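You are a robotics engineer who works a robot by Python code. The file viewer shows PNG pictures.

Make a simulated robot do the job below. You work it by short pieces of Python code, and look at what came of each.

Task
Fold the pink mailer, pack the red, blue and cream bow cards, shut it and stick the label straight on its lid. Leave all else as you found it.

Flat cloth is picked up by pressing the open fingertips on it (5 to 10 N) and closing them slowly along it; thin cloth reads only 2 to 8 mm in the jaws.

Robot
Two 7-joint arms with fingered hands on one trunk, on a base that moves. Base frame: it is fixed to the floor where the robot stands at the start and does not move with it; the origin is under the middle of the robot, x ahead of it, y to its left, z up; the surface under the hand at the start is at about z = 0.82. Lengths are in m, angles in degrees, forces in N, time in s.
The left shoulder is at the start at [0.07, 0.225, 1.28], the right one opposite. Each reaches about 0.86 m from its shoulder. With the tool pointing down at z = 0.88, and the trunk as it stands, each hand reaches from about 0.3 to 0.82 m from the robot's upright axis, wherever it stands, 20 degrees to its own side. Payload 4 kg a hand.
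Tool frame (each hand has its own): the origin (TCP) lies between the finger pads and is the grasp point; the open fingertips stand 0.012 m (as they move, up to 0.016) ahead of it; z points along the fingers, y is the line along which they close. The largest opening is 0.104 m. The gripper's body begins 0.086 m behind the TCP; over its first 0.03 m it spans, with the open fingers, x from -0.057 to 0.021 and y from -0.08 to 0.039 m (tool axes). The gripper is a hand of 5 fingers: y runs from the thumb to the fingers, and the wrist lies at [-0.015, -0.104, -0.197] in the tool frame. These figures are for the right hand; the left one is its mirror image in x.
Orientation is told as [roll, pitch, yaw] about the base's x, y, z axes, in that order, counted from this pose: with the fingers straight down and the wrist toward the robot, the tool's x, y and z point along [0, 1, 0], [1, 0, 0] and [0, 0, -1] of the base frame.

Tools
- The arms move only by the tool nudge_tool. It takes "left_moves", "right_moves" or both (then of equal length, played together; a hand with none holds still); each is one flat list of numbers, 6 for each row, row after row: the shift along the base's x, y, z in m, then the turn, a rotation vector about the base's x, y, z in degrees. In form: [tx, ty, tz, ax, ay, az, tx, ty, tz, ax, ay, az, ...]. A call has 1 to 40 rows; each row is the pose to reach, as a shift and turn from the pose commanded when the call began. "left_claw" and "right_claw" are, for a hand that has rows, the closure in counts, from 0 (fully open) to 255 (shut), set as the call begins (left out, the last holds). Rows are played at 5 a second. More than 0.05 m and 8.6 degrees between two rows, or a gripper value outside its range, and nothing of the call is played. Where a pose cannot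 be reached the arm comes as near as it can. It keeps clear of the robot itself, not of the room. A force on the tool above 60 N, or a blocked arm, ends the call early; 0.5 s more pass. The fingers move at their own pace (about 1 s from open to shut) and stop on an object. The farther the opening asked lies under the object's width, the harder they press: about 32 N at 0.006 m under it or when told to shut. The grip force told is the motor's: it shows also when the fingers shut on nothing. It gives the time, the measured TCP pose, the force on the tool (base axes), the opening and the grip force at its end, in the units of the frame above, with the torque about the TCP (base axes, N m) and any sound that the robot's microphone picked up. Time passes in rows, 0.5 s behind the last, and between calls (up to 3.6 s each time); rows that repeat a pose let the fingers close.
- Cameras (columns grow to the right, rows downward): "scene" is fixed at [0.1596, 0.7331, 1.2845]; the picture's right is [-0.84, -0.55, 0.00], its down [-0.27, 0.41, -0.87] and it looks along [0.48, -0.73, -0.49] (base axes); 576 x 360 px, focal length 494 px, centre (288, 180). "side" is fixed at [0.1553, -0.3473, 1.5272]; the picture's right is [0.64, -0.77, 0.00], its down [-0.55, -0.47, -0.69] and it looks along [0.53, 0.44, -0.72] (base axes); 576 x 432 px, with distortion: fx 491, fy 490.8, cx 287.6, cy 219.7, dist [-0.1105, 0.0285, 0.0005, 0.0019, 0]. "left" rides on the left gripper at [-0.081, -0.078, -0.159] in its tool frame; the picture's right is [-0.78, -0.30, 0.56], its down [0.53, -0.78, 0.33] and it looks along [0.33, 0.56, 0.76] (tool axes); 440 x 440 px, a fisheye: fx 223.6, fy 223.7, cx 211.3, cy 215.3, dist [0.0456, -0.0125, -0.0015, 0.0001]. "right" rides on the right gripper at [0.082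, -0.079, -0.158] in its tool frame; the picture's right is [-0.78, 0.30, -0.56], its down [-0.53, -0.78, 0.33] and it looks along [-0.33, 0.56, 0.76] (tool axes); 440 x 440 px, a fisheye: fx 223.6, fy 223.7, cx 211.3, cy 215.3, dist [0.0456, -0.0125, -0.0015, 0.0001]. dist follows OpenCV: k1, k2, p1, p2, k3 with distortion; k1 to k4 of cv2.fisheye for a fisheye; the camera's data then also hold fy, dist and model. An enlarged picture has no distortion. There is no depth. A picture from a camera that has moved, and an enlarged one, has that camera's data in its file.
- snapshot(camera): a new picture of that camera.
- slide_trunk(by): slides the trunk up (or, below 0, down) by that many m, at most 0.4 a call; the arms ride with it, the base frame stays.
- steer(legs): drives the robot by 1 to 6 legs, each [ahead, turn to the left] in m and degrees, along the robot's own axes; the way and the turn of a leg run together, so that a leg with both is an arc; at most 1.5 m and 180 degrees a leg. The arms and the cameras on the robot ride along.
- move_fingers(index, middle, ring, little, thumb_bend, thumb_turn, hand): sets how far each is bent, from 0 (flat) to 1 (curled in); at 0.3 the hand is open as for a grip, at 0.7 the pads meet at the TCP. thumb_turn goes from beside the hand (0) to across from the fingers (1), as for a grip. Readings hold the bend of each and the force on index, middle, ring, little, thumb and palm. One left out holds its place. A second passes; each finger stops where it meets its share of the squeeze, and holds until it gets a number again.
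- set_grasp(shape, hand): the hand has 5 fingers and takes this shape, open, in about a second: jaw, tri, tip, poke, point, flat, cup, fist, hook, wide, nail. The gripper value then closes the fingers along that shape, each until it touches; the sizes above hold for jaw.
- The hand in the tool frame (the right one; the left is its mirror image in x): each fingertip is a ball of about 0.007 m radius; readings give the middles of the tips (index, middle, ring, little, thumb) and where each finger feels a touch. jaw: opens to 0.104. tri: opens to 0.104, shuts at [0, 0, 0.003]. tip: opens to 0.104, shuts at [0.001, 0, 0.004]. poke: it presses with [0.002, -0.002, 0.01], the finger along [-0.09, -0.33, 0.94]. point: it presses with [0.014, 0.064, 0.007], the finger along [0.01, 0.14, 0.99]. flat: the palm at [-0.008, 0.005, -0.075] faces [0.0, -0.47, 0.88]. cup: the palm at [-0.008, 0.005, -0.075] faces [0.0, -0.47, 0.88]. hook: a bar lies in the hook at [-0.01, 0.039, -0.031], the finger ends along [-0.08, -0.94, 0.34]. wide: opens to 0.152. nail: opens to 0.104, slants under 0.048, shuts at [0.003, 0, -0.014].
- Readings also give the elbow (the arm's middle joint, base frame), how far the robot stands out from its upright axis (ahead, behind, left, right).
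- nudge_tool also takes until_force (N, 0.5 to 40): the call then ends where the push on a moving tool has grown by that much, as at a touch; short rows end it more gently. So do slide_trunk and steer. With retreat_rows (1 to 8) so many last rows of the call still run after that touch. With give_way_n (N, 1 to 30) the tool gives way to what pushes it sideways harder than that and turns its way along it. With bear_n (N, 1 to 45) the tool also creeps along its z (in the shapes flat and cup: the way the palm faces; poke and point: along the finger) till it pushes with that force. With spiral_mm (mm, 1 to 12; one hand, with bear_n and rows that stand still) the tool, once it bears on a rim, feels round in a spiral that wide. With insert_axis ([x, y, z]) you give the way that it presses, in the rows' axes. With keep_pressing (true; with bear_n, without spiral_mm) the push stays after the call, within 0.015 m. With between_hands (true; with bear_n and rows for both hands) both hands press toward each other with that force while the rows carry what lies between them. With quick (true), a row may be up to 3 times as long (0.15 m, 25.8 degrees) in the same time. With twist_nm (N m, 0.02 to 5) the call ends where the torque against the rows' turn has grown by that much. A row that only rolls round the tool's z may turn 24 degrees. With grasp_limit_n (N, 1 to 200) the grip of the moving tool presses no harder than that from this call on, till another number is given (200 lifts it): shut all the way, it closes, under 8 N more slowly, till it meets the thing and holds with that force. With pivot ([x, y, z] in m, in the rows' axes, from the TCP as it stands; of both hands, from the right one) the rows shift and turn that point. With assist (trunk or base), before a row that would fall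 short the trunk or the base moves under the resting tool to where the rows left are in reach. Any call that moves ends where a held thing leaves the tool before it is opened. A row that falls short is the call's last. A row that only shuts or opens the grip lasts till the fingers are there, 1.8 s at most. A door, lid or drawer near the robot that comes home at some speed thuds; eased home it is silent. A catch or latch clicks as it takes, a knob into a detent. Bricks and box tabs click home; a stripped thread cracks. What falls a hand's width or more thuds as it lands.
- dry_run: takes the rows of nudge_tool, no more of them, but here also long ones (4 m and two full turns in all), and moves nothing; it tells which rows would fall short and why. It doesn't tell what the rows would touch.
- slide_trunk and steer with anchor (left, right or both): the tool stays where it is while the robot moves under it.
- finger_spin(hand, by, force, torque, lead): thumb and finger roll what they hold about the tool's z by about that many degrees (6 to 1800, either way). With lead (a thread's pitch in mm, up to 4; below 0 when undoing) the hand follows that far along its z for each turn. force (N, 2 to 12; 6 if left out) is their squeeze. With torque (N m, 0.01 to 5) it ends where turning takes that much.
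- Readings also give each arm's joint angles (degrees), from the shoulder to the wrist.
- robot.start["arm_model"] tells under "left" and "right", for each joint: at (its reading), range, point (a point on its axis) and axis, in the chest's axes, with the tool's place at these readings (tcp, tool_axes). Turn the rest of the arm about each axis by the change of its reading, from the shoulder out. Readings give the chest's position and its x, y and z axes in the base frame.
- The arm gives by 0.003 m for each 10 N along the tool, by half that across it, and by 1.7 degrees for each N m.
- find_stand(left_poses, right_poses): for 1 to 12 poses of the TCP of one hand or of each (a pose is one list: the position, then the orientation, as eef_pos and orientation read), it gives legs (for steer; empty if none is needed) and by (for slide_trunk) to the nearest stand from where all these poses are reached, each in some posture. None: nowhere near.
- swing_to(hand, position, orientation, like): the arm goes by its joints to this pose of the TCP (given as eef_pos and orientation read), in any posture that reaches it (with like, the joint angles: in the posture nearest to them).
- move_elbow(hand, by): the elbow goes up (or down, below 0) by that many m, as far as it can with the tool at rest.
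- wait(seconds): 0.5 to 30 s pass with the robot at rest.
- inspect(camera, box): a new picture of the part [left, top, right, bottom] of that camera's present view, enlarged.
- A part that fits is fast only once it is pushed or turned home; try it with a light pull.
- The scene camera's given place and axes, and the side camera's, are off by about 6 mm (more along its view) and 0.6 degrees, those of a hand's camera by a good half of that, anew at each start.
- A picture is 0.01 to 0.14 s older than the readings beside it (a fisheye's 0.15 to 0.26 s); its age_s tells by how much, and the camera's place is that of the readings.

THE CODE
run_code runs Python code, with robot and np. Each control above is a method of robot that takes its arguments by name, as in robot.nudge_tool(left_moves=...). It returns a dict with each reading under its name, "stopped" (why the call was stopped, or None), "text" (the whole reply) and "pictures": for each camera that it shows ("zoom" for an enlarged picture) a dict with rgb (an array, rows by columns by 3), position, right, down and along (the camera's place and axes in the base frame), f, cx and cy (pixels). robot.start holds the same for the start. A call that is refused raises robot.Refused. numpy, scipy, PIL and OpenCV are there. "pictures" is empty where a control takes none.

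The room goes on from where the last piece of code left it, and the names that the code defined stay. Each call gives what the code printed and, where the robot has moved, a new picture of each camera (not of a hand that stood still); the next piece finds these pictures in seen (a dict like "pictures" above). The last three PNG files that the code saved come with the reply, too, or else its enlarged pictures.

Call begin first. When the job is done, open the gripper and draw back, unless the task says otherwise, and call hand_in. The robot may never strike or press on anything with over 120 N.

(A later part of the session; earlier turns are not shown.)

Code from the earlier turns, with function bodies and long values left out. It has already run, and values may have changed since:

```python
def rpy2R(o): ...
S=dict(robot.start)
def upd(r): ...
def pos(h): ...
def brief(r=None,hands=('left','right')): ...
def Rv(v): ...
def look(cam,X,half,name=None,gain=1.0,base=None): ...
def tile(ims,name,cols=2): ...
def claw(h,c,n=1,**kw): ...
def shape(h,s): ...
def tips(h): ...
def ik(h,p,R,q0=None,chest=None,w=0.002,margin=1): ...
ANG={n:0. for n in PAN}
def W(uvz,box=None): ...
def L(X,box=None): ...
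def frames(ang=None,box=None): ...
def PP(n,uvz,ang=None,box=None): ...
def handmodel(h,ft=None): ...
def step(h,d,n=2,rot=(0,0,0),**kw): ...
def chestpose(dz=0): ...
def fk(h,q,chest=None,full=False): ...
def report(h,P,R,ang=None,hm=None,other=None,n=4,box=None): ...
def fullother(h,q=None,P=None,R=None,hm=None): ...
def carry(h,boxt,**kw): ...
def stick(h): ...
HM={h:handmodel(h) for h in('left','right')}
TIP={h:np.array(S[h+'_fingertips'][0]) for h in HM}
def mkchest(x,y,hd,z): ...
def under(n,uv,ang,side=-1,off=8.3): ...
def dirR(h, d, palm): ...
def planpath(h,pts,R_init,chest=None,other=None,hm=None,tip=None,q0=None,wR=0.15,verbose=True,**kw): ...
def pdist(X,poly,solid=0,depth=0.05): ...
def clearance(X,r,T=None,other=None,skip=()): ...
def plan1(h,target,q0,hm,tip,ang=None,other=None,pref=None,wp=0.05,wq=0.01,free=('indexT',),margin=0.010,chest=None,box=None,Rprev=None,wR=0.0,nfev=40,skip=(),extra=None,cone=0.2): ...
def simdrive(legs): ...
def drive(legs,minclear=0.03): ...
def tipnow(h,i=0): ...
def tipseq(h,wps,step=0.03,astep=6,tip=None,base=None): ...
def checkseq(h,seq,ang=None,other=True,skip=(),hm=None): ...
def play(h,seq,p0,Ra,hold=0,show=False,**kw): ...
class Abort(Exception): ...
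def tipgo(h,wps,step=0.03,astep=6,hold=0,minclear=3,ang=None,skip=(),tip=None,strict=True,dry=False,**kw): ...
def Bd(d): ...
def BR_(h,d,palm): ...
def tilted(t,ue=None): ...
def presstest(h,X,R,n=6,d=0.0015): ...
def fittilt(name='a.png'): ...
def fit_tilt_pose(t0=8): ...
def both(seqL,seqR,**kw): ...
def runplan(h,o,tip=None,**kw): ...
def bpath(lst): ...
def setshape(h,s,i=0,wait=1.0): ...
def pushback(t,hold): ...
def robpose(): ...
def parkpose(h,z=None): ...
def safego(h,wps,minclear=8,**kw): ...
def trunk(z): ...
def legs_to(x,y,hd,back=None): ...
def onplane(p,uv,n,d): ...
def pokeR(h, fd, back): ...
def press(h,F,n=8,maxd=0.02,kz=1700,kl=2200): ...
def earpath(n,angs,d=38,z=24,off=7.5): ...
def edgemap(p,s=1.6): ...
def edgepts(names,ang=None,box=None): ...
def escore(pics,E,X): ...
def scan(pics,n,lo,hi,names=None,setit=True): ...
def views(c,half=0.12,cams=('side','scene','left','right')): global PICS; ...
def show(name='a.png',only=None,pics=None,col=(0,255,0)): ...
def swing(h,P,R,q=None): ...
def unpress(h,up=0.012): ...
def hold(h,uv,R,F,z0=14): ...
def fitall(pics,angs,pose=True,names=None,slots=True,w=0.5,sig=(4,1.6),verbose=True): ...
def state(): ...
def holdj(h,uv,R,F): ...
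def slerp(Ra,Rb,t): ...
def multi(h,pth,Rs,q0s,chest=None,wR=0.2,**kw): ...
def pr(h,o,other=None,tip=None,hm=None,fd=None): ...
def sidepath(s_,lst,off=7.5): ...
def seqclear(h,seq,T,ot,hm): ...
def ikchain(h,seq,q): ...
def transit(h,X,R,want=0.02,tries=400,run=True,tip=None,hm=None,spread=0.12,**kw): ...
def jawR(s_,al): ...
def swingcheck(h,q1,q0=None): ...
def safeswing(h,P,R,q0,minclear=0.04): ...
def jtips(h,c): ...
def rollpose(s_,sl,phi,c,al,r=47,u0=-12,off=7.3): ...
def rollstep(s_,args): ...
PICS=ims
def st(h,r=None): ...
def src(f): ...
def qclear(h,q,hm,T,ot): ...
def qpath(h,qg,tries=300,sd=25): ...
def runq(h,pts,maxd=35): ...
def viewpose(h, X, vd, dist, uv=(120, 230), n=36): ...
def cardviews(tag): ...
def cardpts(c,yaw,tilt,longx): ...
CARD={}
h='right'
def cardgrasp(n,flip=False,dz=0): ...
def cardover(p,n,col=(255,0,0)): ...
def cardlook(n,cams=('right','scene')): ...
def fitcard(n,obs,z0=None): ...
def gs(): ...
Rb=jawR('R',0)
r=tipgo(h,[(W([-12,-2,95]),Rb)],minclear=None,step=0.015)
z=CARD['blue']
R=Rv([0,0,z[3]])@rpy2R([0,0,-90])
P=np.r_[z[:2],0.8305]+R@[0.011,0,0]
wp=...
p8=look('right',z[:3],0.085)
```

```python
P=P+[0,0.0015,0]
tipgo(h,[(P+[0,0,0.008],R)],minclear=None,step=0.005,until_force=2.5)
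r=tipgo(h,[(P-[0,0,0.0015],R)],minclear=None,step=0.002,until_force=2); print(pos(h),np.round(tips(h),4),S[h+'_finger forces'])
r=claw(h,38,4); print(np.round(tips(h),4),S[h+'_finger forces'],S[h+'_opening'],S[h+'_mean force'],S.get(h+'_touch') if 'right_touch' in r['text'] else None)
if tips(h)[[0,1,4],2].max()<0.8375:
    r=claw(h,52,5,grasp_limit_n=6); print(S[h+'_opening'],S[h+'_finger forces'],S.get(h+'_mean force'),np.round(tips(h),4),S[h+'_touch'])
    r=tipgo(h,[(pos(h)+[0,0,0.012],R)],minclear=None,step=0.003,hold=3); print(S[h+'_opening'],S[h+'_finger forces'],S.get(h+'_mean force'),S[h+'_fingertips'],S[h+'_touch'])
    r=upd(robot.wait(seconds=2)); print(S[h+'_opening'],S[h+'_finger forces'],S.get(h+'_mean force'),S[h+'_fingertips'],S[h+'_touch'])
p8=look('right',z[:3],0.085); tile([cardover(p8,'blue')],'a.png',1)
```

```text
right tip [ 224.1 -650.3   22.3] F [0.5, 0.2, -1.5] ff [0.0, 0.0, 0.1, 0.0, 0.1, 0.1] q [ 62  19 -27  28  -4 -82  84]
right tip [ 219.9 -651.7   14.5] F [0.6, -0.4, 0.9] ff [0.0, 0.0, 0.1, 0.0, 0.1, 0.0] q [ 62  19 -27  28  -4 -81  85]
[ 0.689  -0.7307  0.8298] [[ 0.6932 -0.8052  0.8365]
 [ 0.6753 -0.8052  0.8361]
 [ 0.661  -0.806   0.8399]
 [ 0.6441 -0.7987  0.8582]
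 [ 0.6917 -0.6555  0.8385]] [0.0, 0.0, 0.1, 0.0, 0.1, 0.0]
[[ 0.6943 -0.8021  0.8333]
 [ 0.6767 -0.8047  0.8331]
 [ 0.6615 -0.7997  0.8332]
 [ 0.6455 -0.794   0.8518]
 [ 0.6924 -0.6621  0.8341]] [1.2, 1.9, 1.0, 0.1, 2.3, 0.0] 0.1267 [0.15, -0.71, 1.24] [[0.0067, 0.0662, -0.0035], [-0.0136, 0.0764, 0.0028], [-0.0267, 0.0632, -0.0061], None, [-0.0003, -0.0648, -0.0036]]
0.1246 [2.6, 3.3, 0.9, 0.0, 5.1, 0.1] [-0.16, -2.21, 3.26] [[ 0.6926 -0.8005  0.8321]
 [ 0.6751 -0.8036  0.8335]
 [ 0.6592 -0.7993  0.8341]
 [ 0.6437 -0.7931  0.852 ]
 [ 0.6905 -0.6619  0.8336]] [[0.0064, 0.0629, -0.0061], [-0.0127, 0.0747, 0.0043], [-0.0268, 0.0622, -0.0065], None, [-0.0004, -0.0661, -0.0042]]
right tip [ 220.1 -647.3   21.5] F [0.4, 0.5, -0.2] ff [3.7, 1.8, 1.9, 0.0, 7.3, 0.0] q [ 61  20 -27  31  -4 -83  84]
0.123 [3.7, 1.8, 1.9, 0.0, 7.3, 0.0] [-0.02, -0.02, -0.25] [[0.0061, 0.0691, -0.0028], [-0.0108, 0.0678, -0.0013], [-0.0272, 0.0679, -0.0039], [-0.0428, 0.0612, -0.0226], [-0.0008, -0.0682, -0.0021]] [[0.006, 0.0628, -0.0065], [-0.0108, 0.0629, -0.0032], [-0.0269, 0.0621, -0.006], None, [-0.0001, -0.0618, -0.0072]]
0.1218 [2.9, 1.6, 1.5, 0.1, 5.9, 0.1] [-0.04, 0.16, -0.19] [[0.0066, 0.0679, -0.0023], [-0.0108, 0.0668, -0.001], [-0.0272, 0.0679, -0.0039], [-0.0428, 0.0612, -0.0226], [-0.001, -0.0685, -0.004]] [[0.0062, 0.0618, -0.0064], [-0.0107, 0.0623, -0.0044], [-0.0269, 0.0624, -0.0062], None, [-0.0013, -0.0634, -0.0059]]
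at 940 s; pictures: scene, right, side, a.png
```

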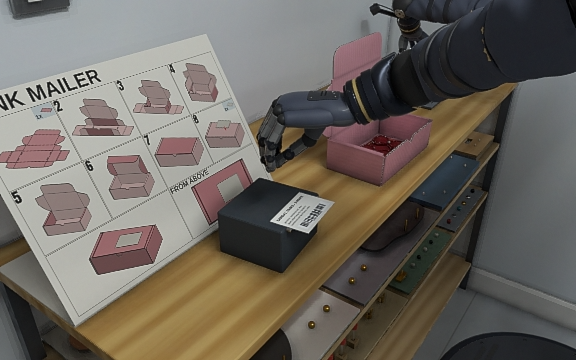

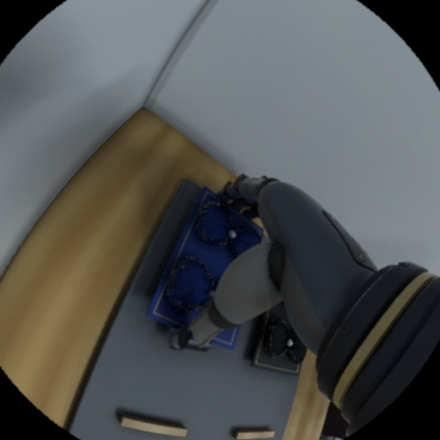

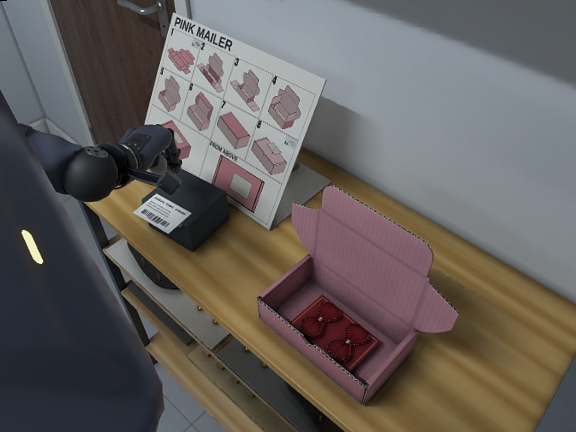

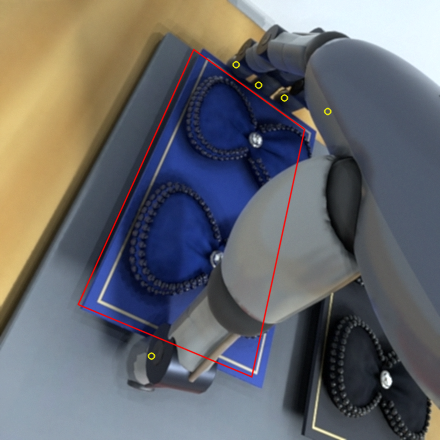

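```python
r=tipgo(h,[(pos(h)+[0,0.0,0.03],R),(np.array([0.66,-0.65,0.88]),rpy2R([0,0,-75])),(np.array([0.58,-0.50,0.88]),rpy2R([0,0,0]))],minclear=None,step=0.02,astep=5); gs()
r=tipgo(h,[(np.array([0.53,-0.42,0.89]),rpy2R([0,0,55])),(W([-20,-215,88]),Rb),(W([-20,-100,90]),Rb),(W([-10,-1,90]),Rb)],minclear=4,step=0.02,astep=5,hold=1); gs()
r=tipgo(h,[(W([-10,-2,40]),Rb)],minclear=2,step=0.012); gs()
r=tipgo(h,[(W([-10,-2,20]),Rb)],minclear=None,step=0.002,until_force=1.5); gs(); print(L(pos(h)))
views([0,0,30],0.14,('side','right')); tile(PICS,'a.png')
```

```text
right tip [ 155.1 -342.2   61.4] F [0.2, -0.4, -0.5] ff [1.9, 0.9, 0.0, 0.0, 2.5, 0.0] q [ 29  43 -30 110  34 -77  30]
  open 0.1192 [1.9, 0.9, 0.0, 0.0, 2.5, 0.0] touch z [-0.0039, -0.0044, None, None, -0.0061]
right tip [-16.1  66.8  92. ] F [-0.2, 0.1, -1.0] ff [1.8, 0.8, 0.0, 0.1, 2.6, 0.0] q [ 50   9 -57  97  65 -80 -24]
  open 0.1192 [1.8, 0.8, 0.0, 0.1, 2.6, 0.0] touch z [-0.0039, -0.0043, None, None, -0.0043]
right tip [-15.7  66.2  40.8] F [0.9, 0.3, -0.2] ff [1.7, 0.8, 0.1, 0.1, 2.5, 0.0] q [ 46  10 -59  94  63 -75 -29]
  open 0.1192 [1.7, 0.8, 0.1, 0.1, 2.5, 0.0] touch z [-0.0045, -0.0037, None, None, -0.005]
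t=955.8 stopped=stopped in row 10 (right hand): the force on the tool changed by as much as was asked; the commanded pose now lies on the row's line, as far along as the tool got
 right p=[0.5008, -0.1438, 0.8445] o=[0.0, 0.1, 86.9] F=[0.2, 0.8, 0.2] open=0.1194 ff=[1.9, 1.1, 0.0, 0.0, 2.9, 0.1]
   > right joints allow a turn about the tool's z of: [100.0, -110.0]
   > stopped in row 10 (right hand): the force on the tool changed by as much as was asked; the commanded pose now lies on the row's line, as far along as the tool got
right tip [-16.6  66.3  25.2] F [0.2, 0.8, 0.2] ff [1.9, 1.1, 0.0, 0.0, 2.9, 0.1] q [ 44  10 -60  93  62 -74 -30]
  open 0.1194 [1.9, 1.1, 0.0, 0.0, 2.9, 0.1] touch z [-0.0061, -0.0037, None, None, -0.0044]
[-10.3928  -2.5604  22.5   ]
at 956 s; pictures: scene, right, side, a.png
```

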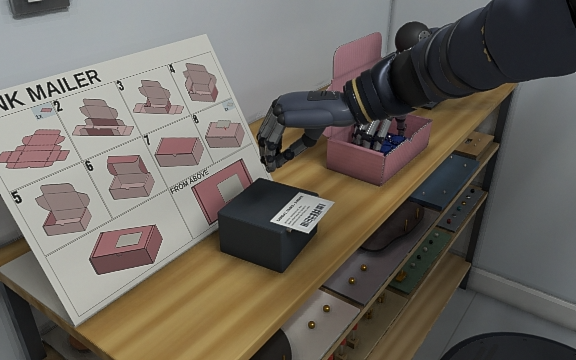

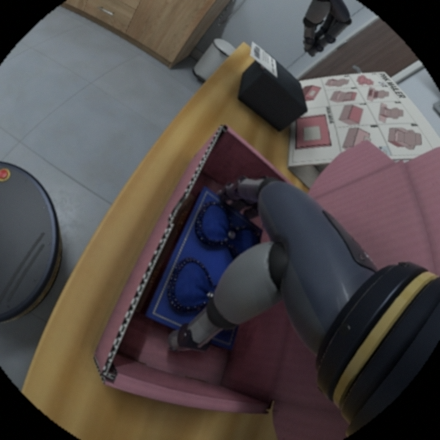

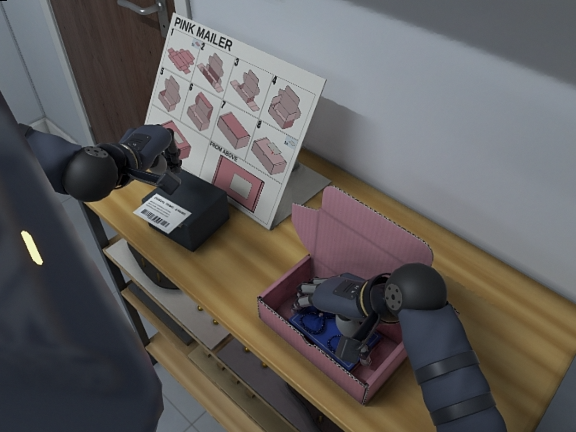

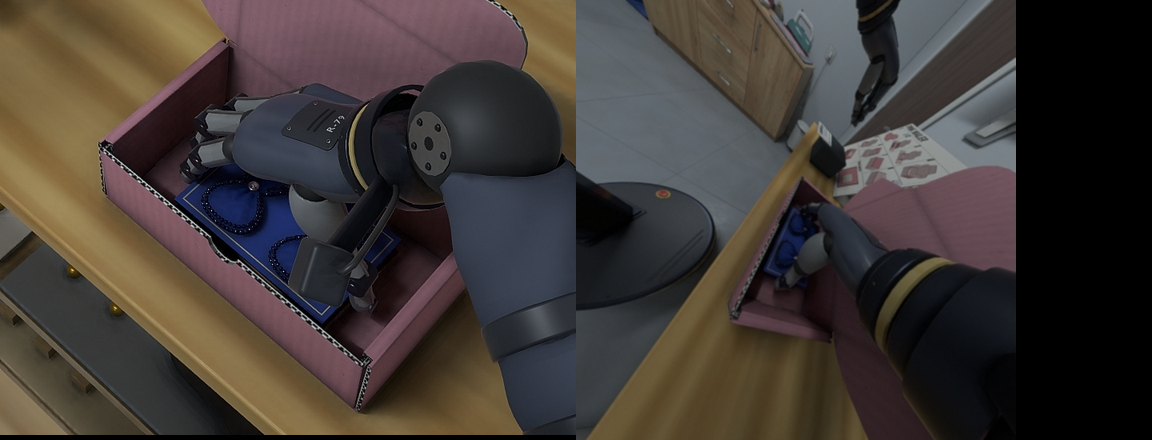

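```python
r=claw(h,28,4); gs(); brief(r,())
r=tipgo(h,[(W([-12,-2,95]),Rb),(W([-40,-160,130]),Rb)],minclear=None,step=0.015)
views([0,0,30],0.13,('side','right')); m=look('right',[0.62,-0.62,0.83],0.2); 
lb=look('left',[0.76,0.25,0.93],0.17)
tile(PICS+[m,lb],'a.png')
```

```text
open 0.1352 [0.0, 0.0, 0.0, 0.0, 0.0, 0.0] touch z [-0.0061, -0.0037, None, None, -0.0044]
t=957.5 stopped=None
   > right joints allow a turn about the tool's z of: [100.0, -110.0]
right tip [-47.  -87.3 139.2] F [0.0, 0.1, -0.1] ff [0.1, 0.0, 0.0, 0.0, 0.0, 0.1] q [ 45  34 -44 117  81 -86 -28]
at 961 s; pictures: scene, right, side, a.png
```

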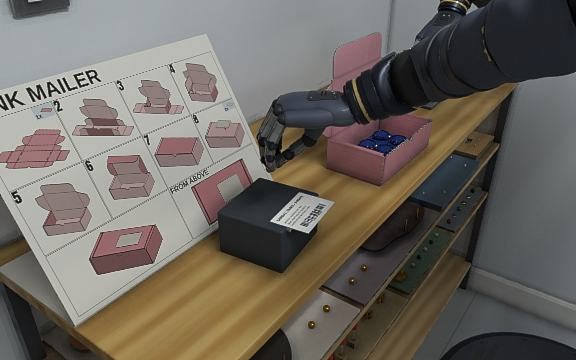

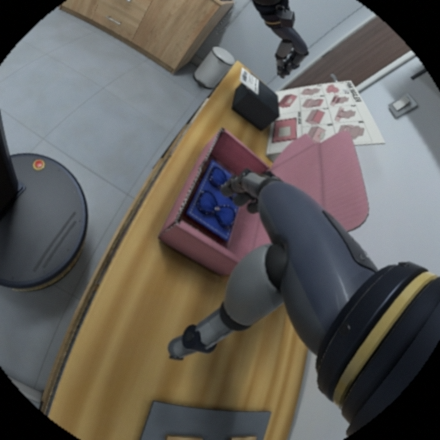

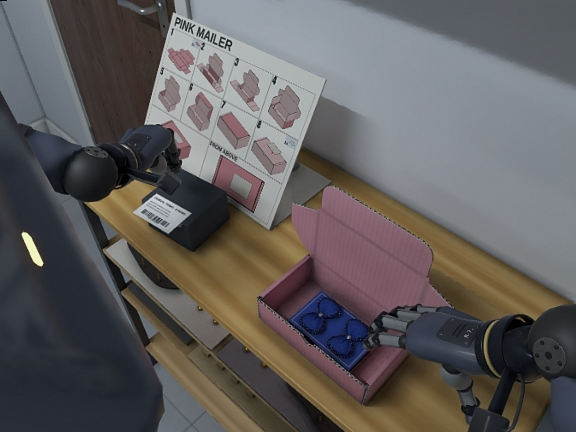

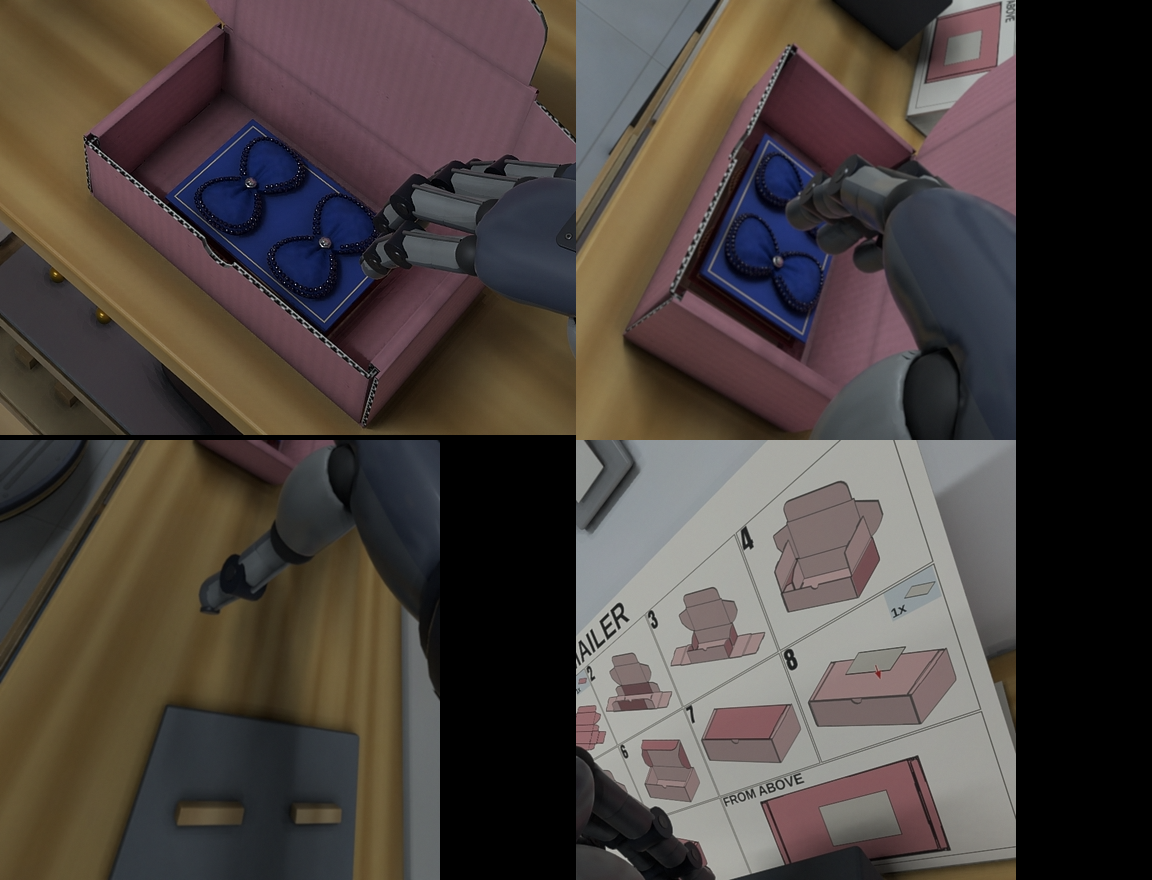

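```python
h='right'
shape(h,'jaw'); upd(robot.wait(seconds=1)); HM[h]=handmodel(h)
trunk(1.34)
transit(h,np.array([0.53,-0.40,1.08]),rpy2R([0,-15,10]))
legs=[[0,-19],[-0.10,0],[0,22.4]]
simdrive(legs)
```

```text
chest [0.0598, -0.1947, 1.3396] None
right tip [  88.6 -238.1  271.8] F [-1.3, 0.8, -0.2] ff [0.1, 0.0, 0.1, 0.0, 0.0, 0.0] q [ 20  39 -29 132  22 -77  34]
end -0.032 -0.151 -3.0 {'table': 0.235, 'block': 0.194, 'board': 0.109, 'cards': 0.201, 'wall': 0.13, 'shelf': 0.151, 'box': 0.103, 'base': 0.07}
at 968 s; pictures: scene, right, left, side
```

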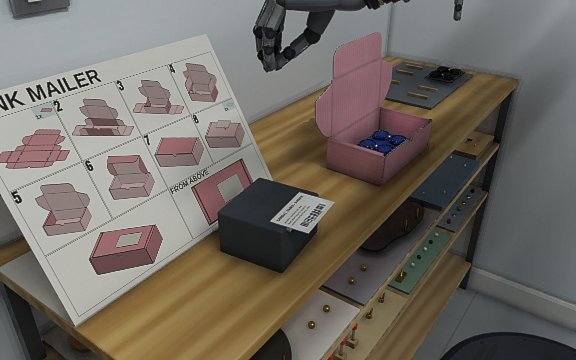

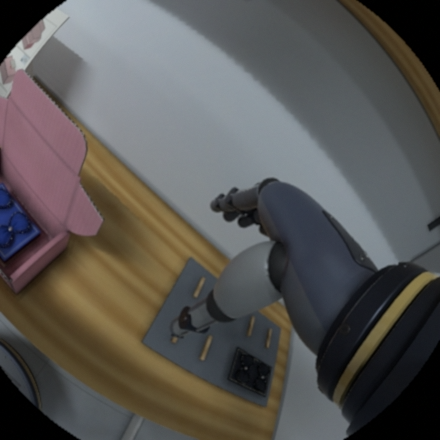

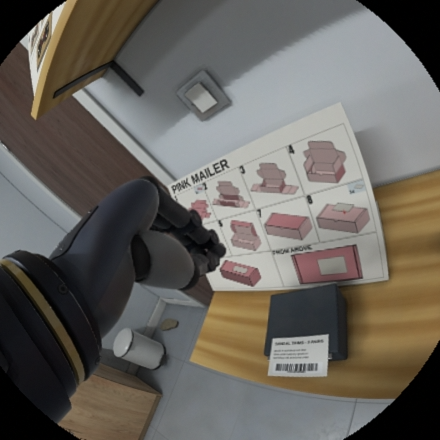

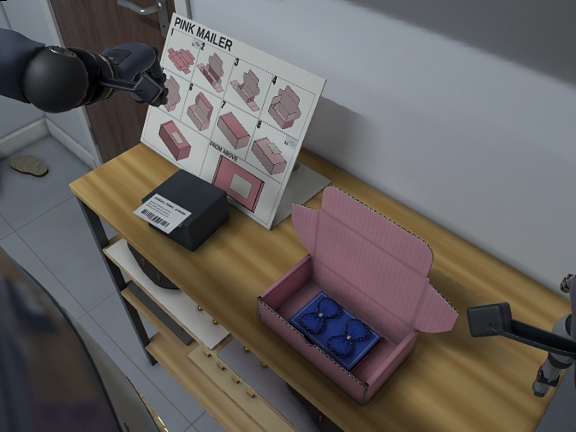

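```python
drive(legs)
views([0,0,100],0.17,('side','scene','left','right')); fitall(PICS,['lid','T']); show('a.png',only=['base','F','B','SR','SL','IR','IL','lid','T','DL','DR'])
def tuckpose(th,be,v=-25,r=38,lag=0,yw=0):
    a={'T':th,'lid':-be}; Rp,t=frames(a)['T']
    R=Rp@np.c_[[0,1,0],[0,0,-1],[-1,0,0]]; R=R@Rv([lag,0,0])@Rv([0,yw,0])
    return PP('T',[236.5+r,v,0],a),R,a
TA=[(2,2),(20,0),(40,3),(60,8),(80,13),(95,17),(108,20)]
hc=handmodel('right',jtips('right',250))
for zc in (1.2,1.3,1.4):
  for yw in (0,20):
    ch=(np.array([*S['chest position'][:2],zc]),chestpose()[1]); q=np.array(S['right_joint angles']); print('chest',zc,yw)
    for th,be in TA:
        P,R,a=tuckpose(th,be,yw=yw); q,e1,e2=ik('right',P,R,q,ch,w=0.02,margin=5); _,_,J=fk('right',q,ch,True)
        print('  ',th,np.round(L(P)),np.round(q).astype(int),round(e1,1),round(e2,1),'wr',np.round(L(J[5])),'el',np.round(J[3],2),report('right',P,R,a,hc))
```

```text
end -0.032 -0.151 -3.0 {'table': 0.235, 'block': 0.194, 'board': 0.109, 'cards': 0.201, 'wall': 0.13, 'shelf': 0.151, 'box': 0.103, 'base': 0.07}
[-0.0329, -0.1542, -2.6] None
BOX [ 0.5117 -0.1419  0.822 ] -3.43 edge u -101.6 {'F': 88.0, 'B': 89.3, 'BL': 93.4, 'BR': 96.0, 'FL': 96.2, 'FR': 90.8, 'lid': -1.4, 'T': -0.6, 'SL': 90.2, 'PL': 90.0, 'IL': 90.0, 'SR': 90.0, 'PR': 90.0, 'IR': 90.0}
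chest 1.2 0
   2 [ 66. -25. 215.] [  60   -1  -41   88   15 -106   43] 0.0 0.0 wr [-36. -40. 414.] el [ 0.32 -0.37  1.05] thumbT-T 4; indexT-T 4; middleT-T 4; ringT-T 5
   20 [ 49. -25. 213.] [ 52   5 -50 105   0 -99  50] 0.0 0.0 wr [-115.  -40.  365.] el [ 0.29 -0.41  1.01] thumbT-T 4; indexT-T 4; middleT-T 4; ringT-T 5
   40 [ 45. -25. 208.] [ 47  11 -59 112 -18 -89  58] 0.0 0.0 wr [-156.  -40.  305.] el [ 0.27 -0.43  0.98] thumbT-T 4; indexT-T 4; middleT-T 4; ringT-T 5
   60 [ 48. -25. 200.] [ 43  15 -66 111 -36 -81  69] 0.0 0.0 wr [-172.  -40.  242.] el [ 0.25 -0.45  0.97] thumbT-T 4; indexT-T 4; middleT-T 4; ringT-T 5
   80 [ 52. -25. 190.] [ 42  17 -74 104 -57 -76  84] 0.0 0.0 wr [-170.  -40.  173.] el [ 0.24 -0.46  0.96] thumbT-T 4; indexT-T 4; middleT-T 4; ringT-T 5
   95 [ 58. -25. 180.] [ 42  16 -79  95 -71 -77  97] 0.0 0.0 wr [-158.  -40.  122.] el [ 0.24 -0.46  0.96] thumbT-T 4; indexT-T 4; middleT-T 4; ringT-T 5
   108 [ 62. -25. 172.] [ 43  14 -83  85 -82 -81 108] 0.0 0.0 wr [-140.  -40.   77.] el [ 0.25 -0.45  0.96] thumbT-T 4; indexT-T 4; middleT-T 4; ringT-T 5
chest 1.2 20
   2 [ 66. -25. 215.] [ 53   4 -32  95  24 -96  49] 0.0 0.0 wr [ -36. -107.  397.] el [ 0.3  -0.41  1.01] thumbT-T 4; indexT-T 4; middleT-T 4; ringT-T 5
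   20 [ 49. -25. 213.] [ 42  10 -38 111   9 -83  52] 0.0 0.0 wr [-109. -107.  349.] el [ 0.26 -0.43  0.97] thumbT-T 4; indexT-T 4; middleT-T 4; ringT-T 5
   40 [ 45. -25. 208.] [ 34  14 -43 117  -8 -67  55] 0.0 0.0 wr [-146. -107.  291.] el [ 0.22 -0.45  0.94] thumbT-T 4; indexT-T 4; middleT-T 4; ringT-T 5
   60 [ 48. -25. 200.] [ 26  15 -45 115 -29 -50  62] 0.0 0.0 wr [-158. -107.  231.] el [ 0.18 -0.46  0.92] thumbT-T 4; indexT-T 4; middleT-T 4; ringT-T 5
   80 [ 52. -25. 190.] [ 19  14 -44 107 -61 -33  83] 0.0 0.0 wr [-155. -107.  166.] el [ 0.14 -0.45  0.9 ] thumbT-T 4; indexT-T 4; middleT-T 4; ringT-T 5
   95 [ 58. -25. 180.] [ 24  18 -53  99 -90 -39 114] 0.0 0.0 wr [-141. -107.  118.] el [ 0.16 -0.48  0.91] thumbT-T 4; indexT-T 4; middleT-T 4; ringT-T 5
   108 [ 62. -25. 172.] [  29   19  -61   88 -106  -50  131] 0.0 0.0 wr [-123. -107.   76.] el [ 0.19 -0.48  0.93] thumbT-T 4; indexT-T 4; middleT-T 4; ringT-T 5
chest 1.3 0
   2 [ 66. -25. 215.] [ 49   1 -43  87   9 -96  44] 0.0 0.0 wr [-36. -40. 414.] el [ 0.29 -0.38  1.09] thumbT-T 4; indexT-T 4; middleT-T 4; ringT-T 5
   20 [ 49. -25. 213.] [ 40   7 -52 102  -9 -87  53] 0.0 0.0 wr [-115.  -40.  365.] el [ 0.25 -0.41  1.06] thumbT-T 4; indexT-T 4; middleT-T 4; ringT-T 5
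   40 [ 45. -25. 208.] [ 34  12 -60 105 -29 -77  64] 0.0 0.0 wr [-156.  -40.  305.] el [ 0.22 -0.44  1.04] thumbT-T 4; indexT-T 4; middleT-T 4; ringT-T 5
   60 [ 48. -25. 200.] [ 32  14 -67 100 -50 -70  79] 0.0 0.0 wr [-172.  -40.  242.] el [ 0.2  -0.45  1.03] thumbT-T 4; indexT-T 4; middleT-T 4; ringT-T 5
   80 [ 52. -25. 190.] [ 32  14 -74  89 -70 -71  98] 0.0 0.0 wr [-170.  -40.  173.] el [ 0.2  -0.45  1.03] thumbT-T 4; indexT-T 4; middleT-T 4; ringT-T 5
   95 [ 58. -25. 180.] [ 34  12 -79  77 -83 -76 112] 0.0 0.0 wr [-158.  -40.  122.] el [ 0.21 -0.44  1.03] thumbT-T 4; indexT-T 4; middleT-T 4; ringT-T 5
   108 [ 62. -25. 172.] [ 36   7 -82  63 -92 -83 124] 0.0 0.0 wr [-140.  -40.   77.] el [ 0.22 -0.41  1.03] thumbT-T 4; indexT-T 4; middleT-T 4; ringT-T 5
chest 1.3 20
   2 [ 66. -25. 215.] [ 41   6 -35  93  19 -84  48] 0.0 0.0 wr [ -36. -107.  397.] el [ 0.26 -0.41  1.06] thumbT-T 4; indexT-T 4; middleT-T 4; ringT-T 5
   20 [ 49. -25. 213.] [ 30  11 -40 107   2 -69  51] 0.0 0.0 wr [-109. -107.  349.] el [ 0.2  -0.44  1.03] thumbT-T 4; indexT-T 4; middleT-T 4; ringT-T 5
   40 [ 45. -25. 208.] [ 21  12 -42 109 -18 -51  57] 0.0 0.0 wr [-146. -107.  291.] el [ 0.15 -0.44  1.  ] thumbT-T 4; indexT-T 4; middleT-T 4; ringT-T 5
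   60 [ 48. -25. 200.] [ 11   8 -37 104 -44 -30  66] 0.0 0.0 wr [-158. -107.  231.] el [ 0.1  -0.42  0.98] thumbT-T 4; indexT-T 4; middleT-T 4; ringT-T 5
   80 [ 52. -25. 190.] [ 18  16 -52  93 -88 -37 116] 0.0 0.0 wr [-155. -107.  167.] el [ 0.14 -0.46  1.  ] thumbT-T 4; indexT-T 4; middleT-T 4; ringT-T 5
   95 [ 58. -25. 180.] [  24   17  -61   81 -106  -50  135] 0.0 0.0 wr [-141. -107.  118.] el [ 0.16 -0.47  1.01] thumbT-T 4; indexT-T 4; middleT-T 4; ringT-T 5
   108 [ 62. -25. 172.] [  28   14  -67   68 -116  -62  146] 0.0 0.0 wr [-123. -107.   76.] el [ 0.18 -0.45  1.02] thumbT-T 4; indexT-T 4; middleT-T 4; ringT-T 5
chest 1.4 0
   2 [ 66. -25. 215.] [ 40   1 -45  80   3 -82  45] 0.0 0.0 wr [-36. -40. 414.] el [ 0.25 -0.38  1.16] thumbT-T 4; indexT-T 4; middleT-T 4; ringT-T 5
   20 [ 49. -25. 213.] [ 30   7 -53  93 -18 -73  57] 0.0 0.0 wr [-115.  -40.  365.] el [ 0.2  -0.41  1.12] thumbT-T 4; indexT-T 4; middleT-T 4; ringT-T 5
   40 [ 45. -25. 208.] [ 25  10 -59  92 -41 -64  73] 0.0 0.0 wr [-156.  -40.  305.] el [ 0.18 -0.43  1.11] thumbT-T 4; indexT-T 4; middleT-T 4; ringT-T 5
   60 [ 48. -25. 200.] [ 25  11 -66  84 -63 -62  94] 0.0 0.0 wr [-172.  -40.  242.] el [ 0.17 -0.43  1.11] thumbT-T 4; indexT-T 4; middleT-T 4; ringT-T 5
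   80 [ 52. -25. 190.] [ 28   8 -75  68 -82 -70 116] 0.0 0.0 wr [-170.  -40.  173.] el [ 0.18 -0.41  1.11] thumbT-T 4; indexT-T 4; middleT-T 4; ringT-T 5
   95 [ 58. -25. 180.] [ 30   2 -80  50 -92 -79 131] 0.0 0.0 wr [-158.  -40.  122.] el [ 0.2  -0.38  1.12] thumbT-T 4; indexT-T 4; middleT-T 4; ringT-T 5
   108 [ 62. -25. 172.] [ 33 -14 -83  12 -97 -90 153] 0.1 0.1 wr [-140.  -40.   77.] el [ 0.2  -0.29  1.14] thumbT-T 4; indexT-T 4; middleT-T 4; ringT-T 5
chest 1.4 20
   2 [ 66. -25. 215.] [ 33   6 -36  86  15 -70  46] 0.0 0.0 wr [ -36. -107.  397.] el [ 0.22 -0.41  1.13] thumbT-T 4; indexT-T 4; middleT-T 4; ringT-T 5
   20 [ 49. -25. 213.] [ 21   9 -38  97  -5 -53  51] 0.0 0.0 wr [-109. -107.  349.] el [ 0.16 -0.42  1.1 ] thumbT-T 4; indexT-T 4; middleT-T 4; ringT-T 5
   40 [ 45. -25. 208.] [ 10   5 -34  95 -29 -31  56] 0.0 0.0 wr [-146. -107.  291.] el [ 0.1  -0.4   1.08] thumbT-T 4; indexT-T 4; middleT-T 4; ringT-T 5
   60 [ 48. -25. 200.] [ 11  10 -42  87 -79 -26 106] 0.0 0.0 wr [-158. -107.  231.] el [ 0.1  -0.43  1.08] thumbT-T 4; indexT-T 4; middleT-T 4; ringT-T 5
   80 [ 52. -25. 190.] [  20   13  -60   72 -106  -46  141] 0.0 0.0 wr [-155. -107.  166.] el [ 0.15 -0.45  1.1 ] thumbT-T 4; indexT-T 4; middleT-T 4; ringT-T 5
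   95 [ 58. -25. 180.] [  25    9  -66   55 -117  -62  154] 0.0 0.0 wr [-141. -107.  118.] el [ 0.17 -0.42  1.11] thumbT-T 4; indexT-T 4; middleT-T 4; ringT-T 5
   108 [ 62. -25. 172.] [  30   -1  -71   28 -123  -79  166] 0.0 0.0 wr [-123. -107.   76.] el [ 0.2  -0.36  1.12] thumbT-T 4; indexT-T 4; middleT-T 4; ringT-T 5
at 972 s; pictures: scene, right, left, side, a.png
```

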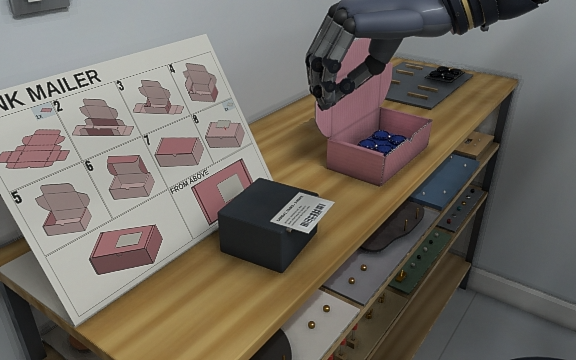

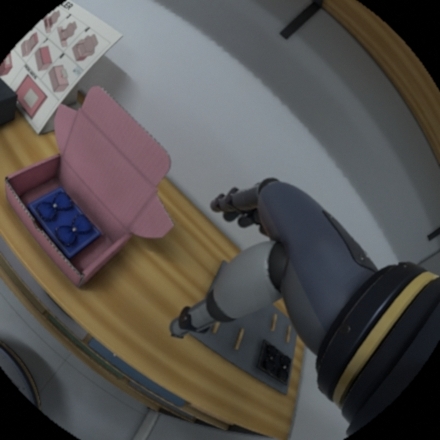

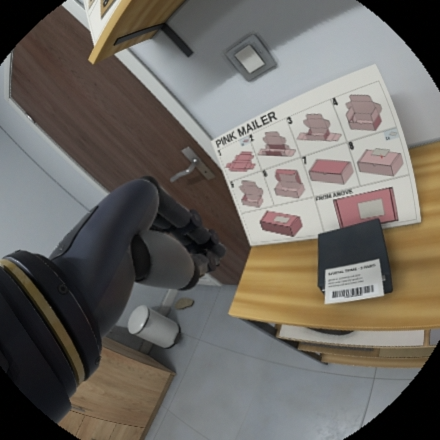

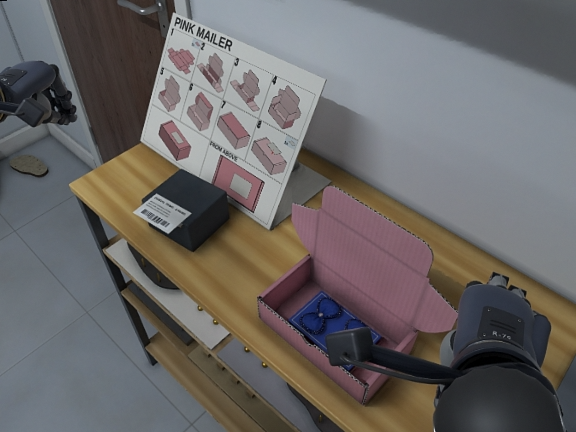

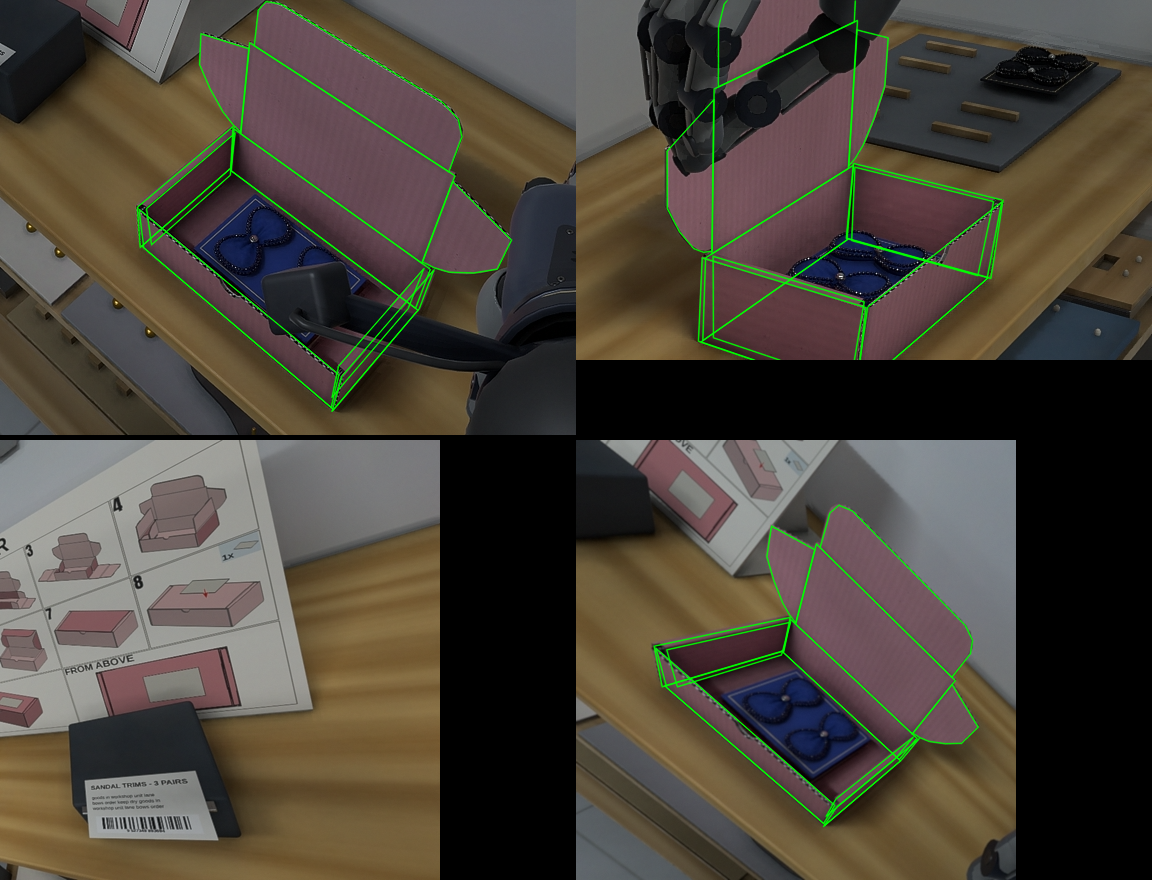

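```python
h='left'
claw(h,165,4); HM[h]=handmodel(h); TIP[h]=np.zeros(3)
transit(h,np.array([0.49,0.10,1.12]),rpy2R([0,-10,-40]))
trunk(1.25)
RL=jawR('L',0); PLh=W([-15,104.7,45])
q,e1,e2=ik(h,PLh,RL,None,w=0.02,margin=5); print(np.round(q),e1,e2)
otL=fullother('left',q,PLh,RL,handmodel('left',jtips('left',240)))
qq=np.array(S['right_joint angles'])
for th,be in TA:
    P,R,a=tuckpose(th,be); qq,e1,e2=ik('right',P,R,qq,w=0.02,margin=5); X,r=fullother('right',qq,P,R,hc)
    print(th,round(clearance(X,r,None,otL)['other'].min(),3),report('left',PLh,RL,a,handmodel('left',jtips('left',240))))
transit(h,PLh+[0,0,0.045],RL)
views([0,80,50],0.1,('side','scene','left')); show('a.png',only=['base','F','B','SR','SL','IR','IL','lid','T','DL','DR'])
```

```text
left tip [-18.5 220.  299.5] F [0.6, 0.0, 0.6] ff [0.0, 0.1, 0.0, 0.0, 0.0, 0.0] q [ 45  75 -47 116  81 -47  -1]
chest [-0.0317, -0.1533, 1.2498] None
[ 50.  38. -60.  82.  91. -68. -62.] 0.010841469788203679 0.014988263205940572
2 0.124 middleT-FL -0; indexT-FL 1; thumbT-SL 1; indexT-IL 1
20 0.116 middleT-FL -0; indexT-FL 1; thumbT-SL 1; indexT-IL 1
40 0.097 middleT-FL -0; indexT-FL 1; thumbT-SL 1; indexT-IL 1
60 0.079 middleT-FL -0; indexT-FL 1; thumbT-SL 1; indexT-IL 1
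80 0.077 middleT-FL -0; indexT-FL 1; thumbT-SL 1; indexT-IL 1
95 0.06 middleT-FL -0; indexT-FL 1; thumbT-SL 1; indexT-IL 1
108 0.047 middleT-FL -0; indexT-FL 1; thumbT-SL 1; indexT-IL 1
left tip [-22.2  79.   83.4] F [-0.1, 0.0, 0.2] ff [0.0, 0.0, 0.1, 0.1, 0.0, 0.0] q [ 54  39 -59  86  93 -72 -57]
at 980 s; pictures: scene, right, left, side, a.png
```

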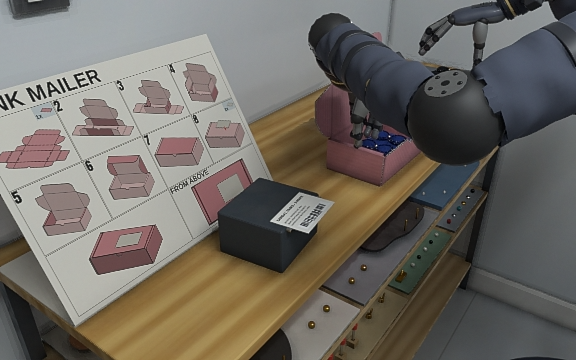

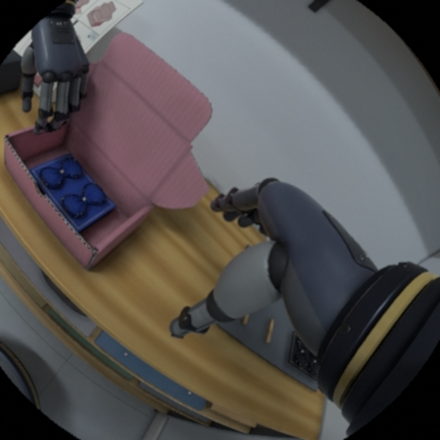

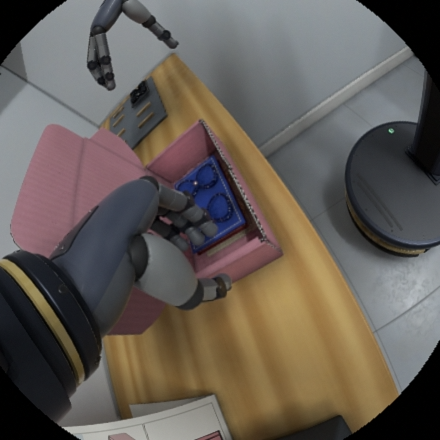

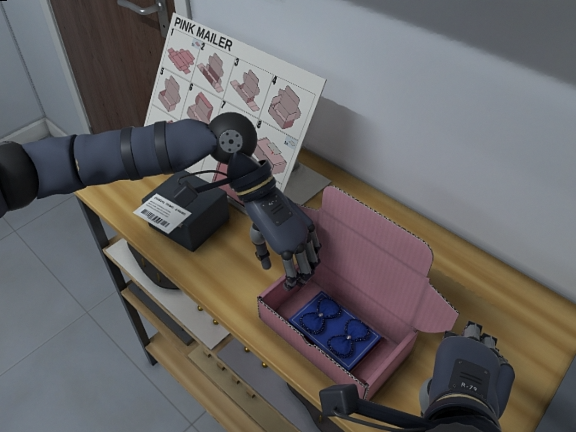

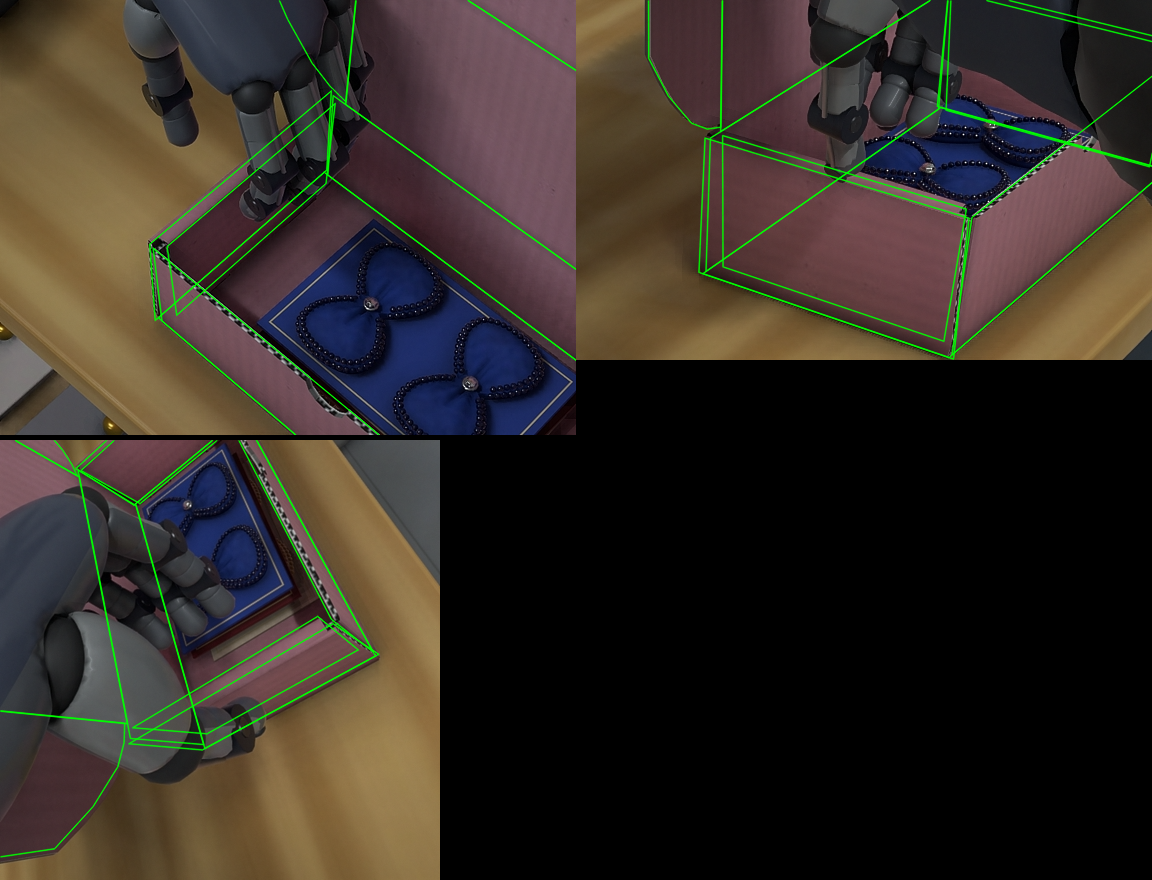

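```python
tipgo('left',[(PLh,RL)],minclear=None,step=0.01)
r=claw('left',255,7,grasp_limit_n=22); st('left',r)
r=step('left',[0,0,-0.003],3); st('left',r)
h='right'; claw(h,165,4); HM[h]=handmodel(h)
views([0,0,100],0.17,('side','scene','right')); fitall(PICS,['lid','T'])
P,R,a=tuckpose(ANG['T'],-ANG['lid'])
transit(h,P-R[:,2]*0.045,R)
views([50,0,180],0.12,('side','scene','right','left')); show('a.png',only=['base','F','B','lid','T','DL','DR'])
```

```text
left tip [-21.7  79.3  40.4] F [-0.4, 0.1, -0.1] ff [0.0, 0.0, 0.0, 0.1, 0.0, 0.1] q [ 50  37 -60  82  91 -69 -61]
left mid [-5.7 98.7 41.2] thumb [-16.6 117.1  42.6] open 0.001 F [-0.24, -0.05, 0.55] [12.5, 6.0, 1.0, 1.3, 20.8, 0.0]
left mid [-3.3 97.8 40.8] thumb [-15.8 116.4  41.5] open 0.0002 F [1.53, -0.37, 5.41] [16.7, 4.4, 0.6, 0.5, 23.3, 0.0]
BOX [ 0.5181 -0.1404  0.822 ] 0.01 edge u -108.0 {'F': 88.0, 'B': 89.3, 'BL': 93.4, 'BR': 96.0, 'FL': 96.2, 'FR': 90.8, 'lid': -1.5, 'T': 0.4, 'SL': 90.2, 'PL': 90.0, 'IL': 90.0, 'SR': 90.0, 'PR': 90.0, 'IR': 90.0}
right tip [ 91.5 -19.5 255. ] F [0.4, -0.6, -0.8] ff [0.1, 0.0, 0.1, 0.1, 0.0, 0.0] q [ 69   6 -54  84  32 -98  51]
at 990 s; pictures: scene, right, left, side, a.png
```

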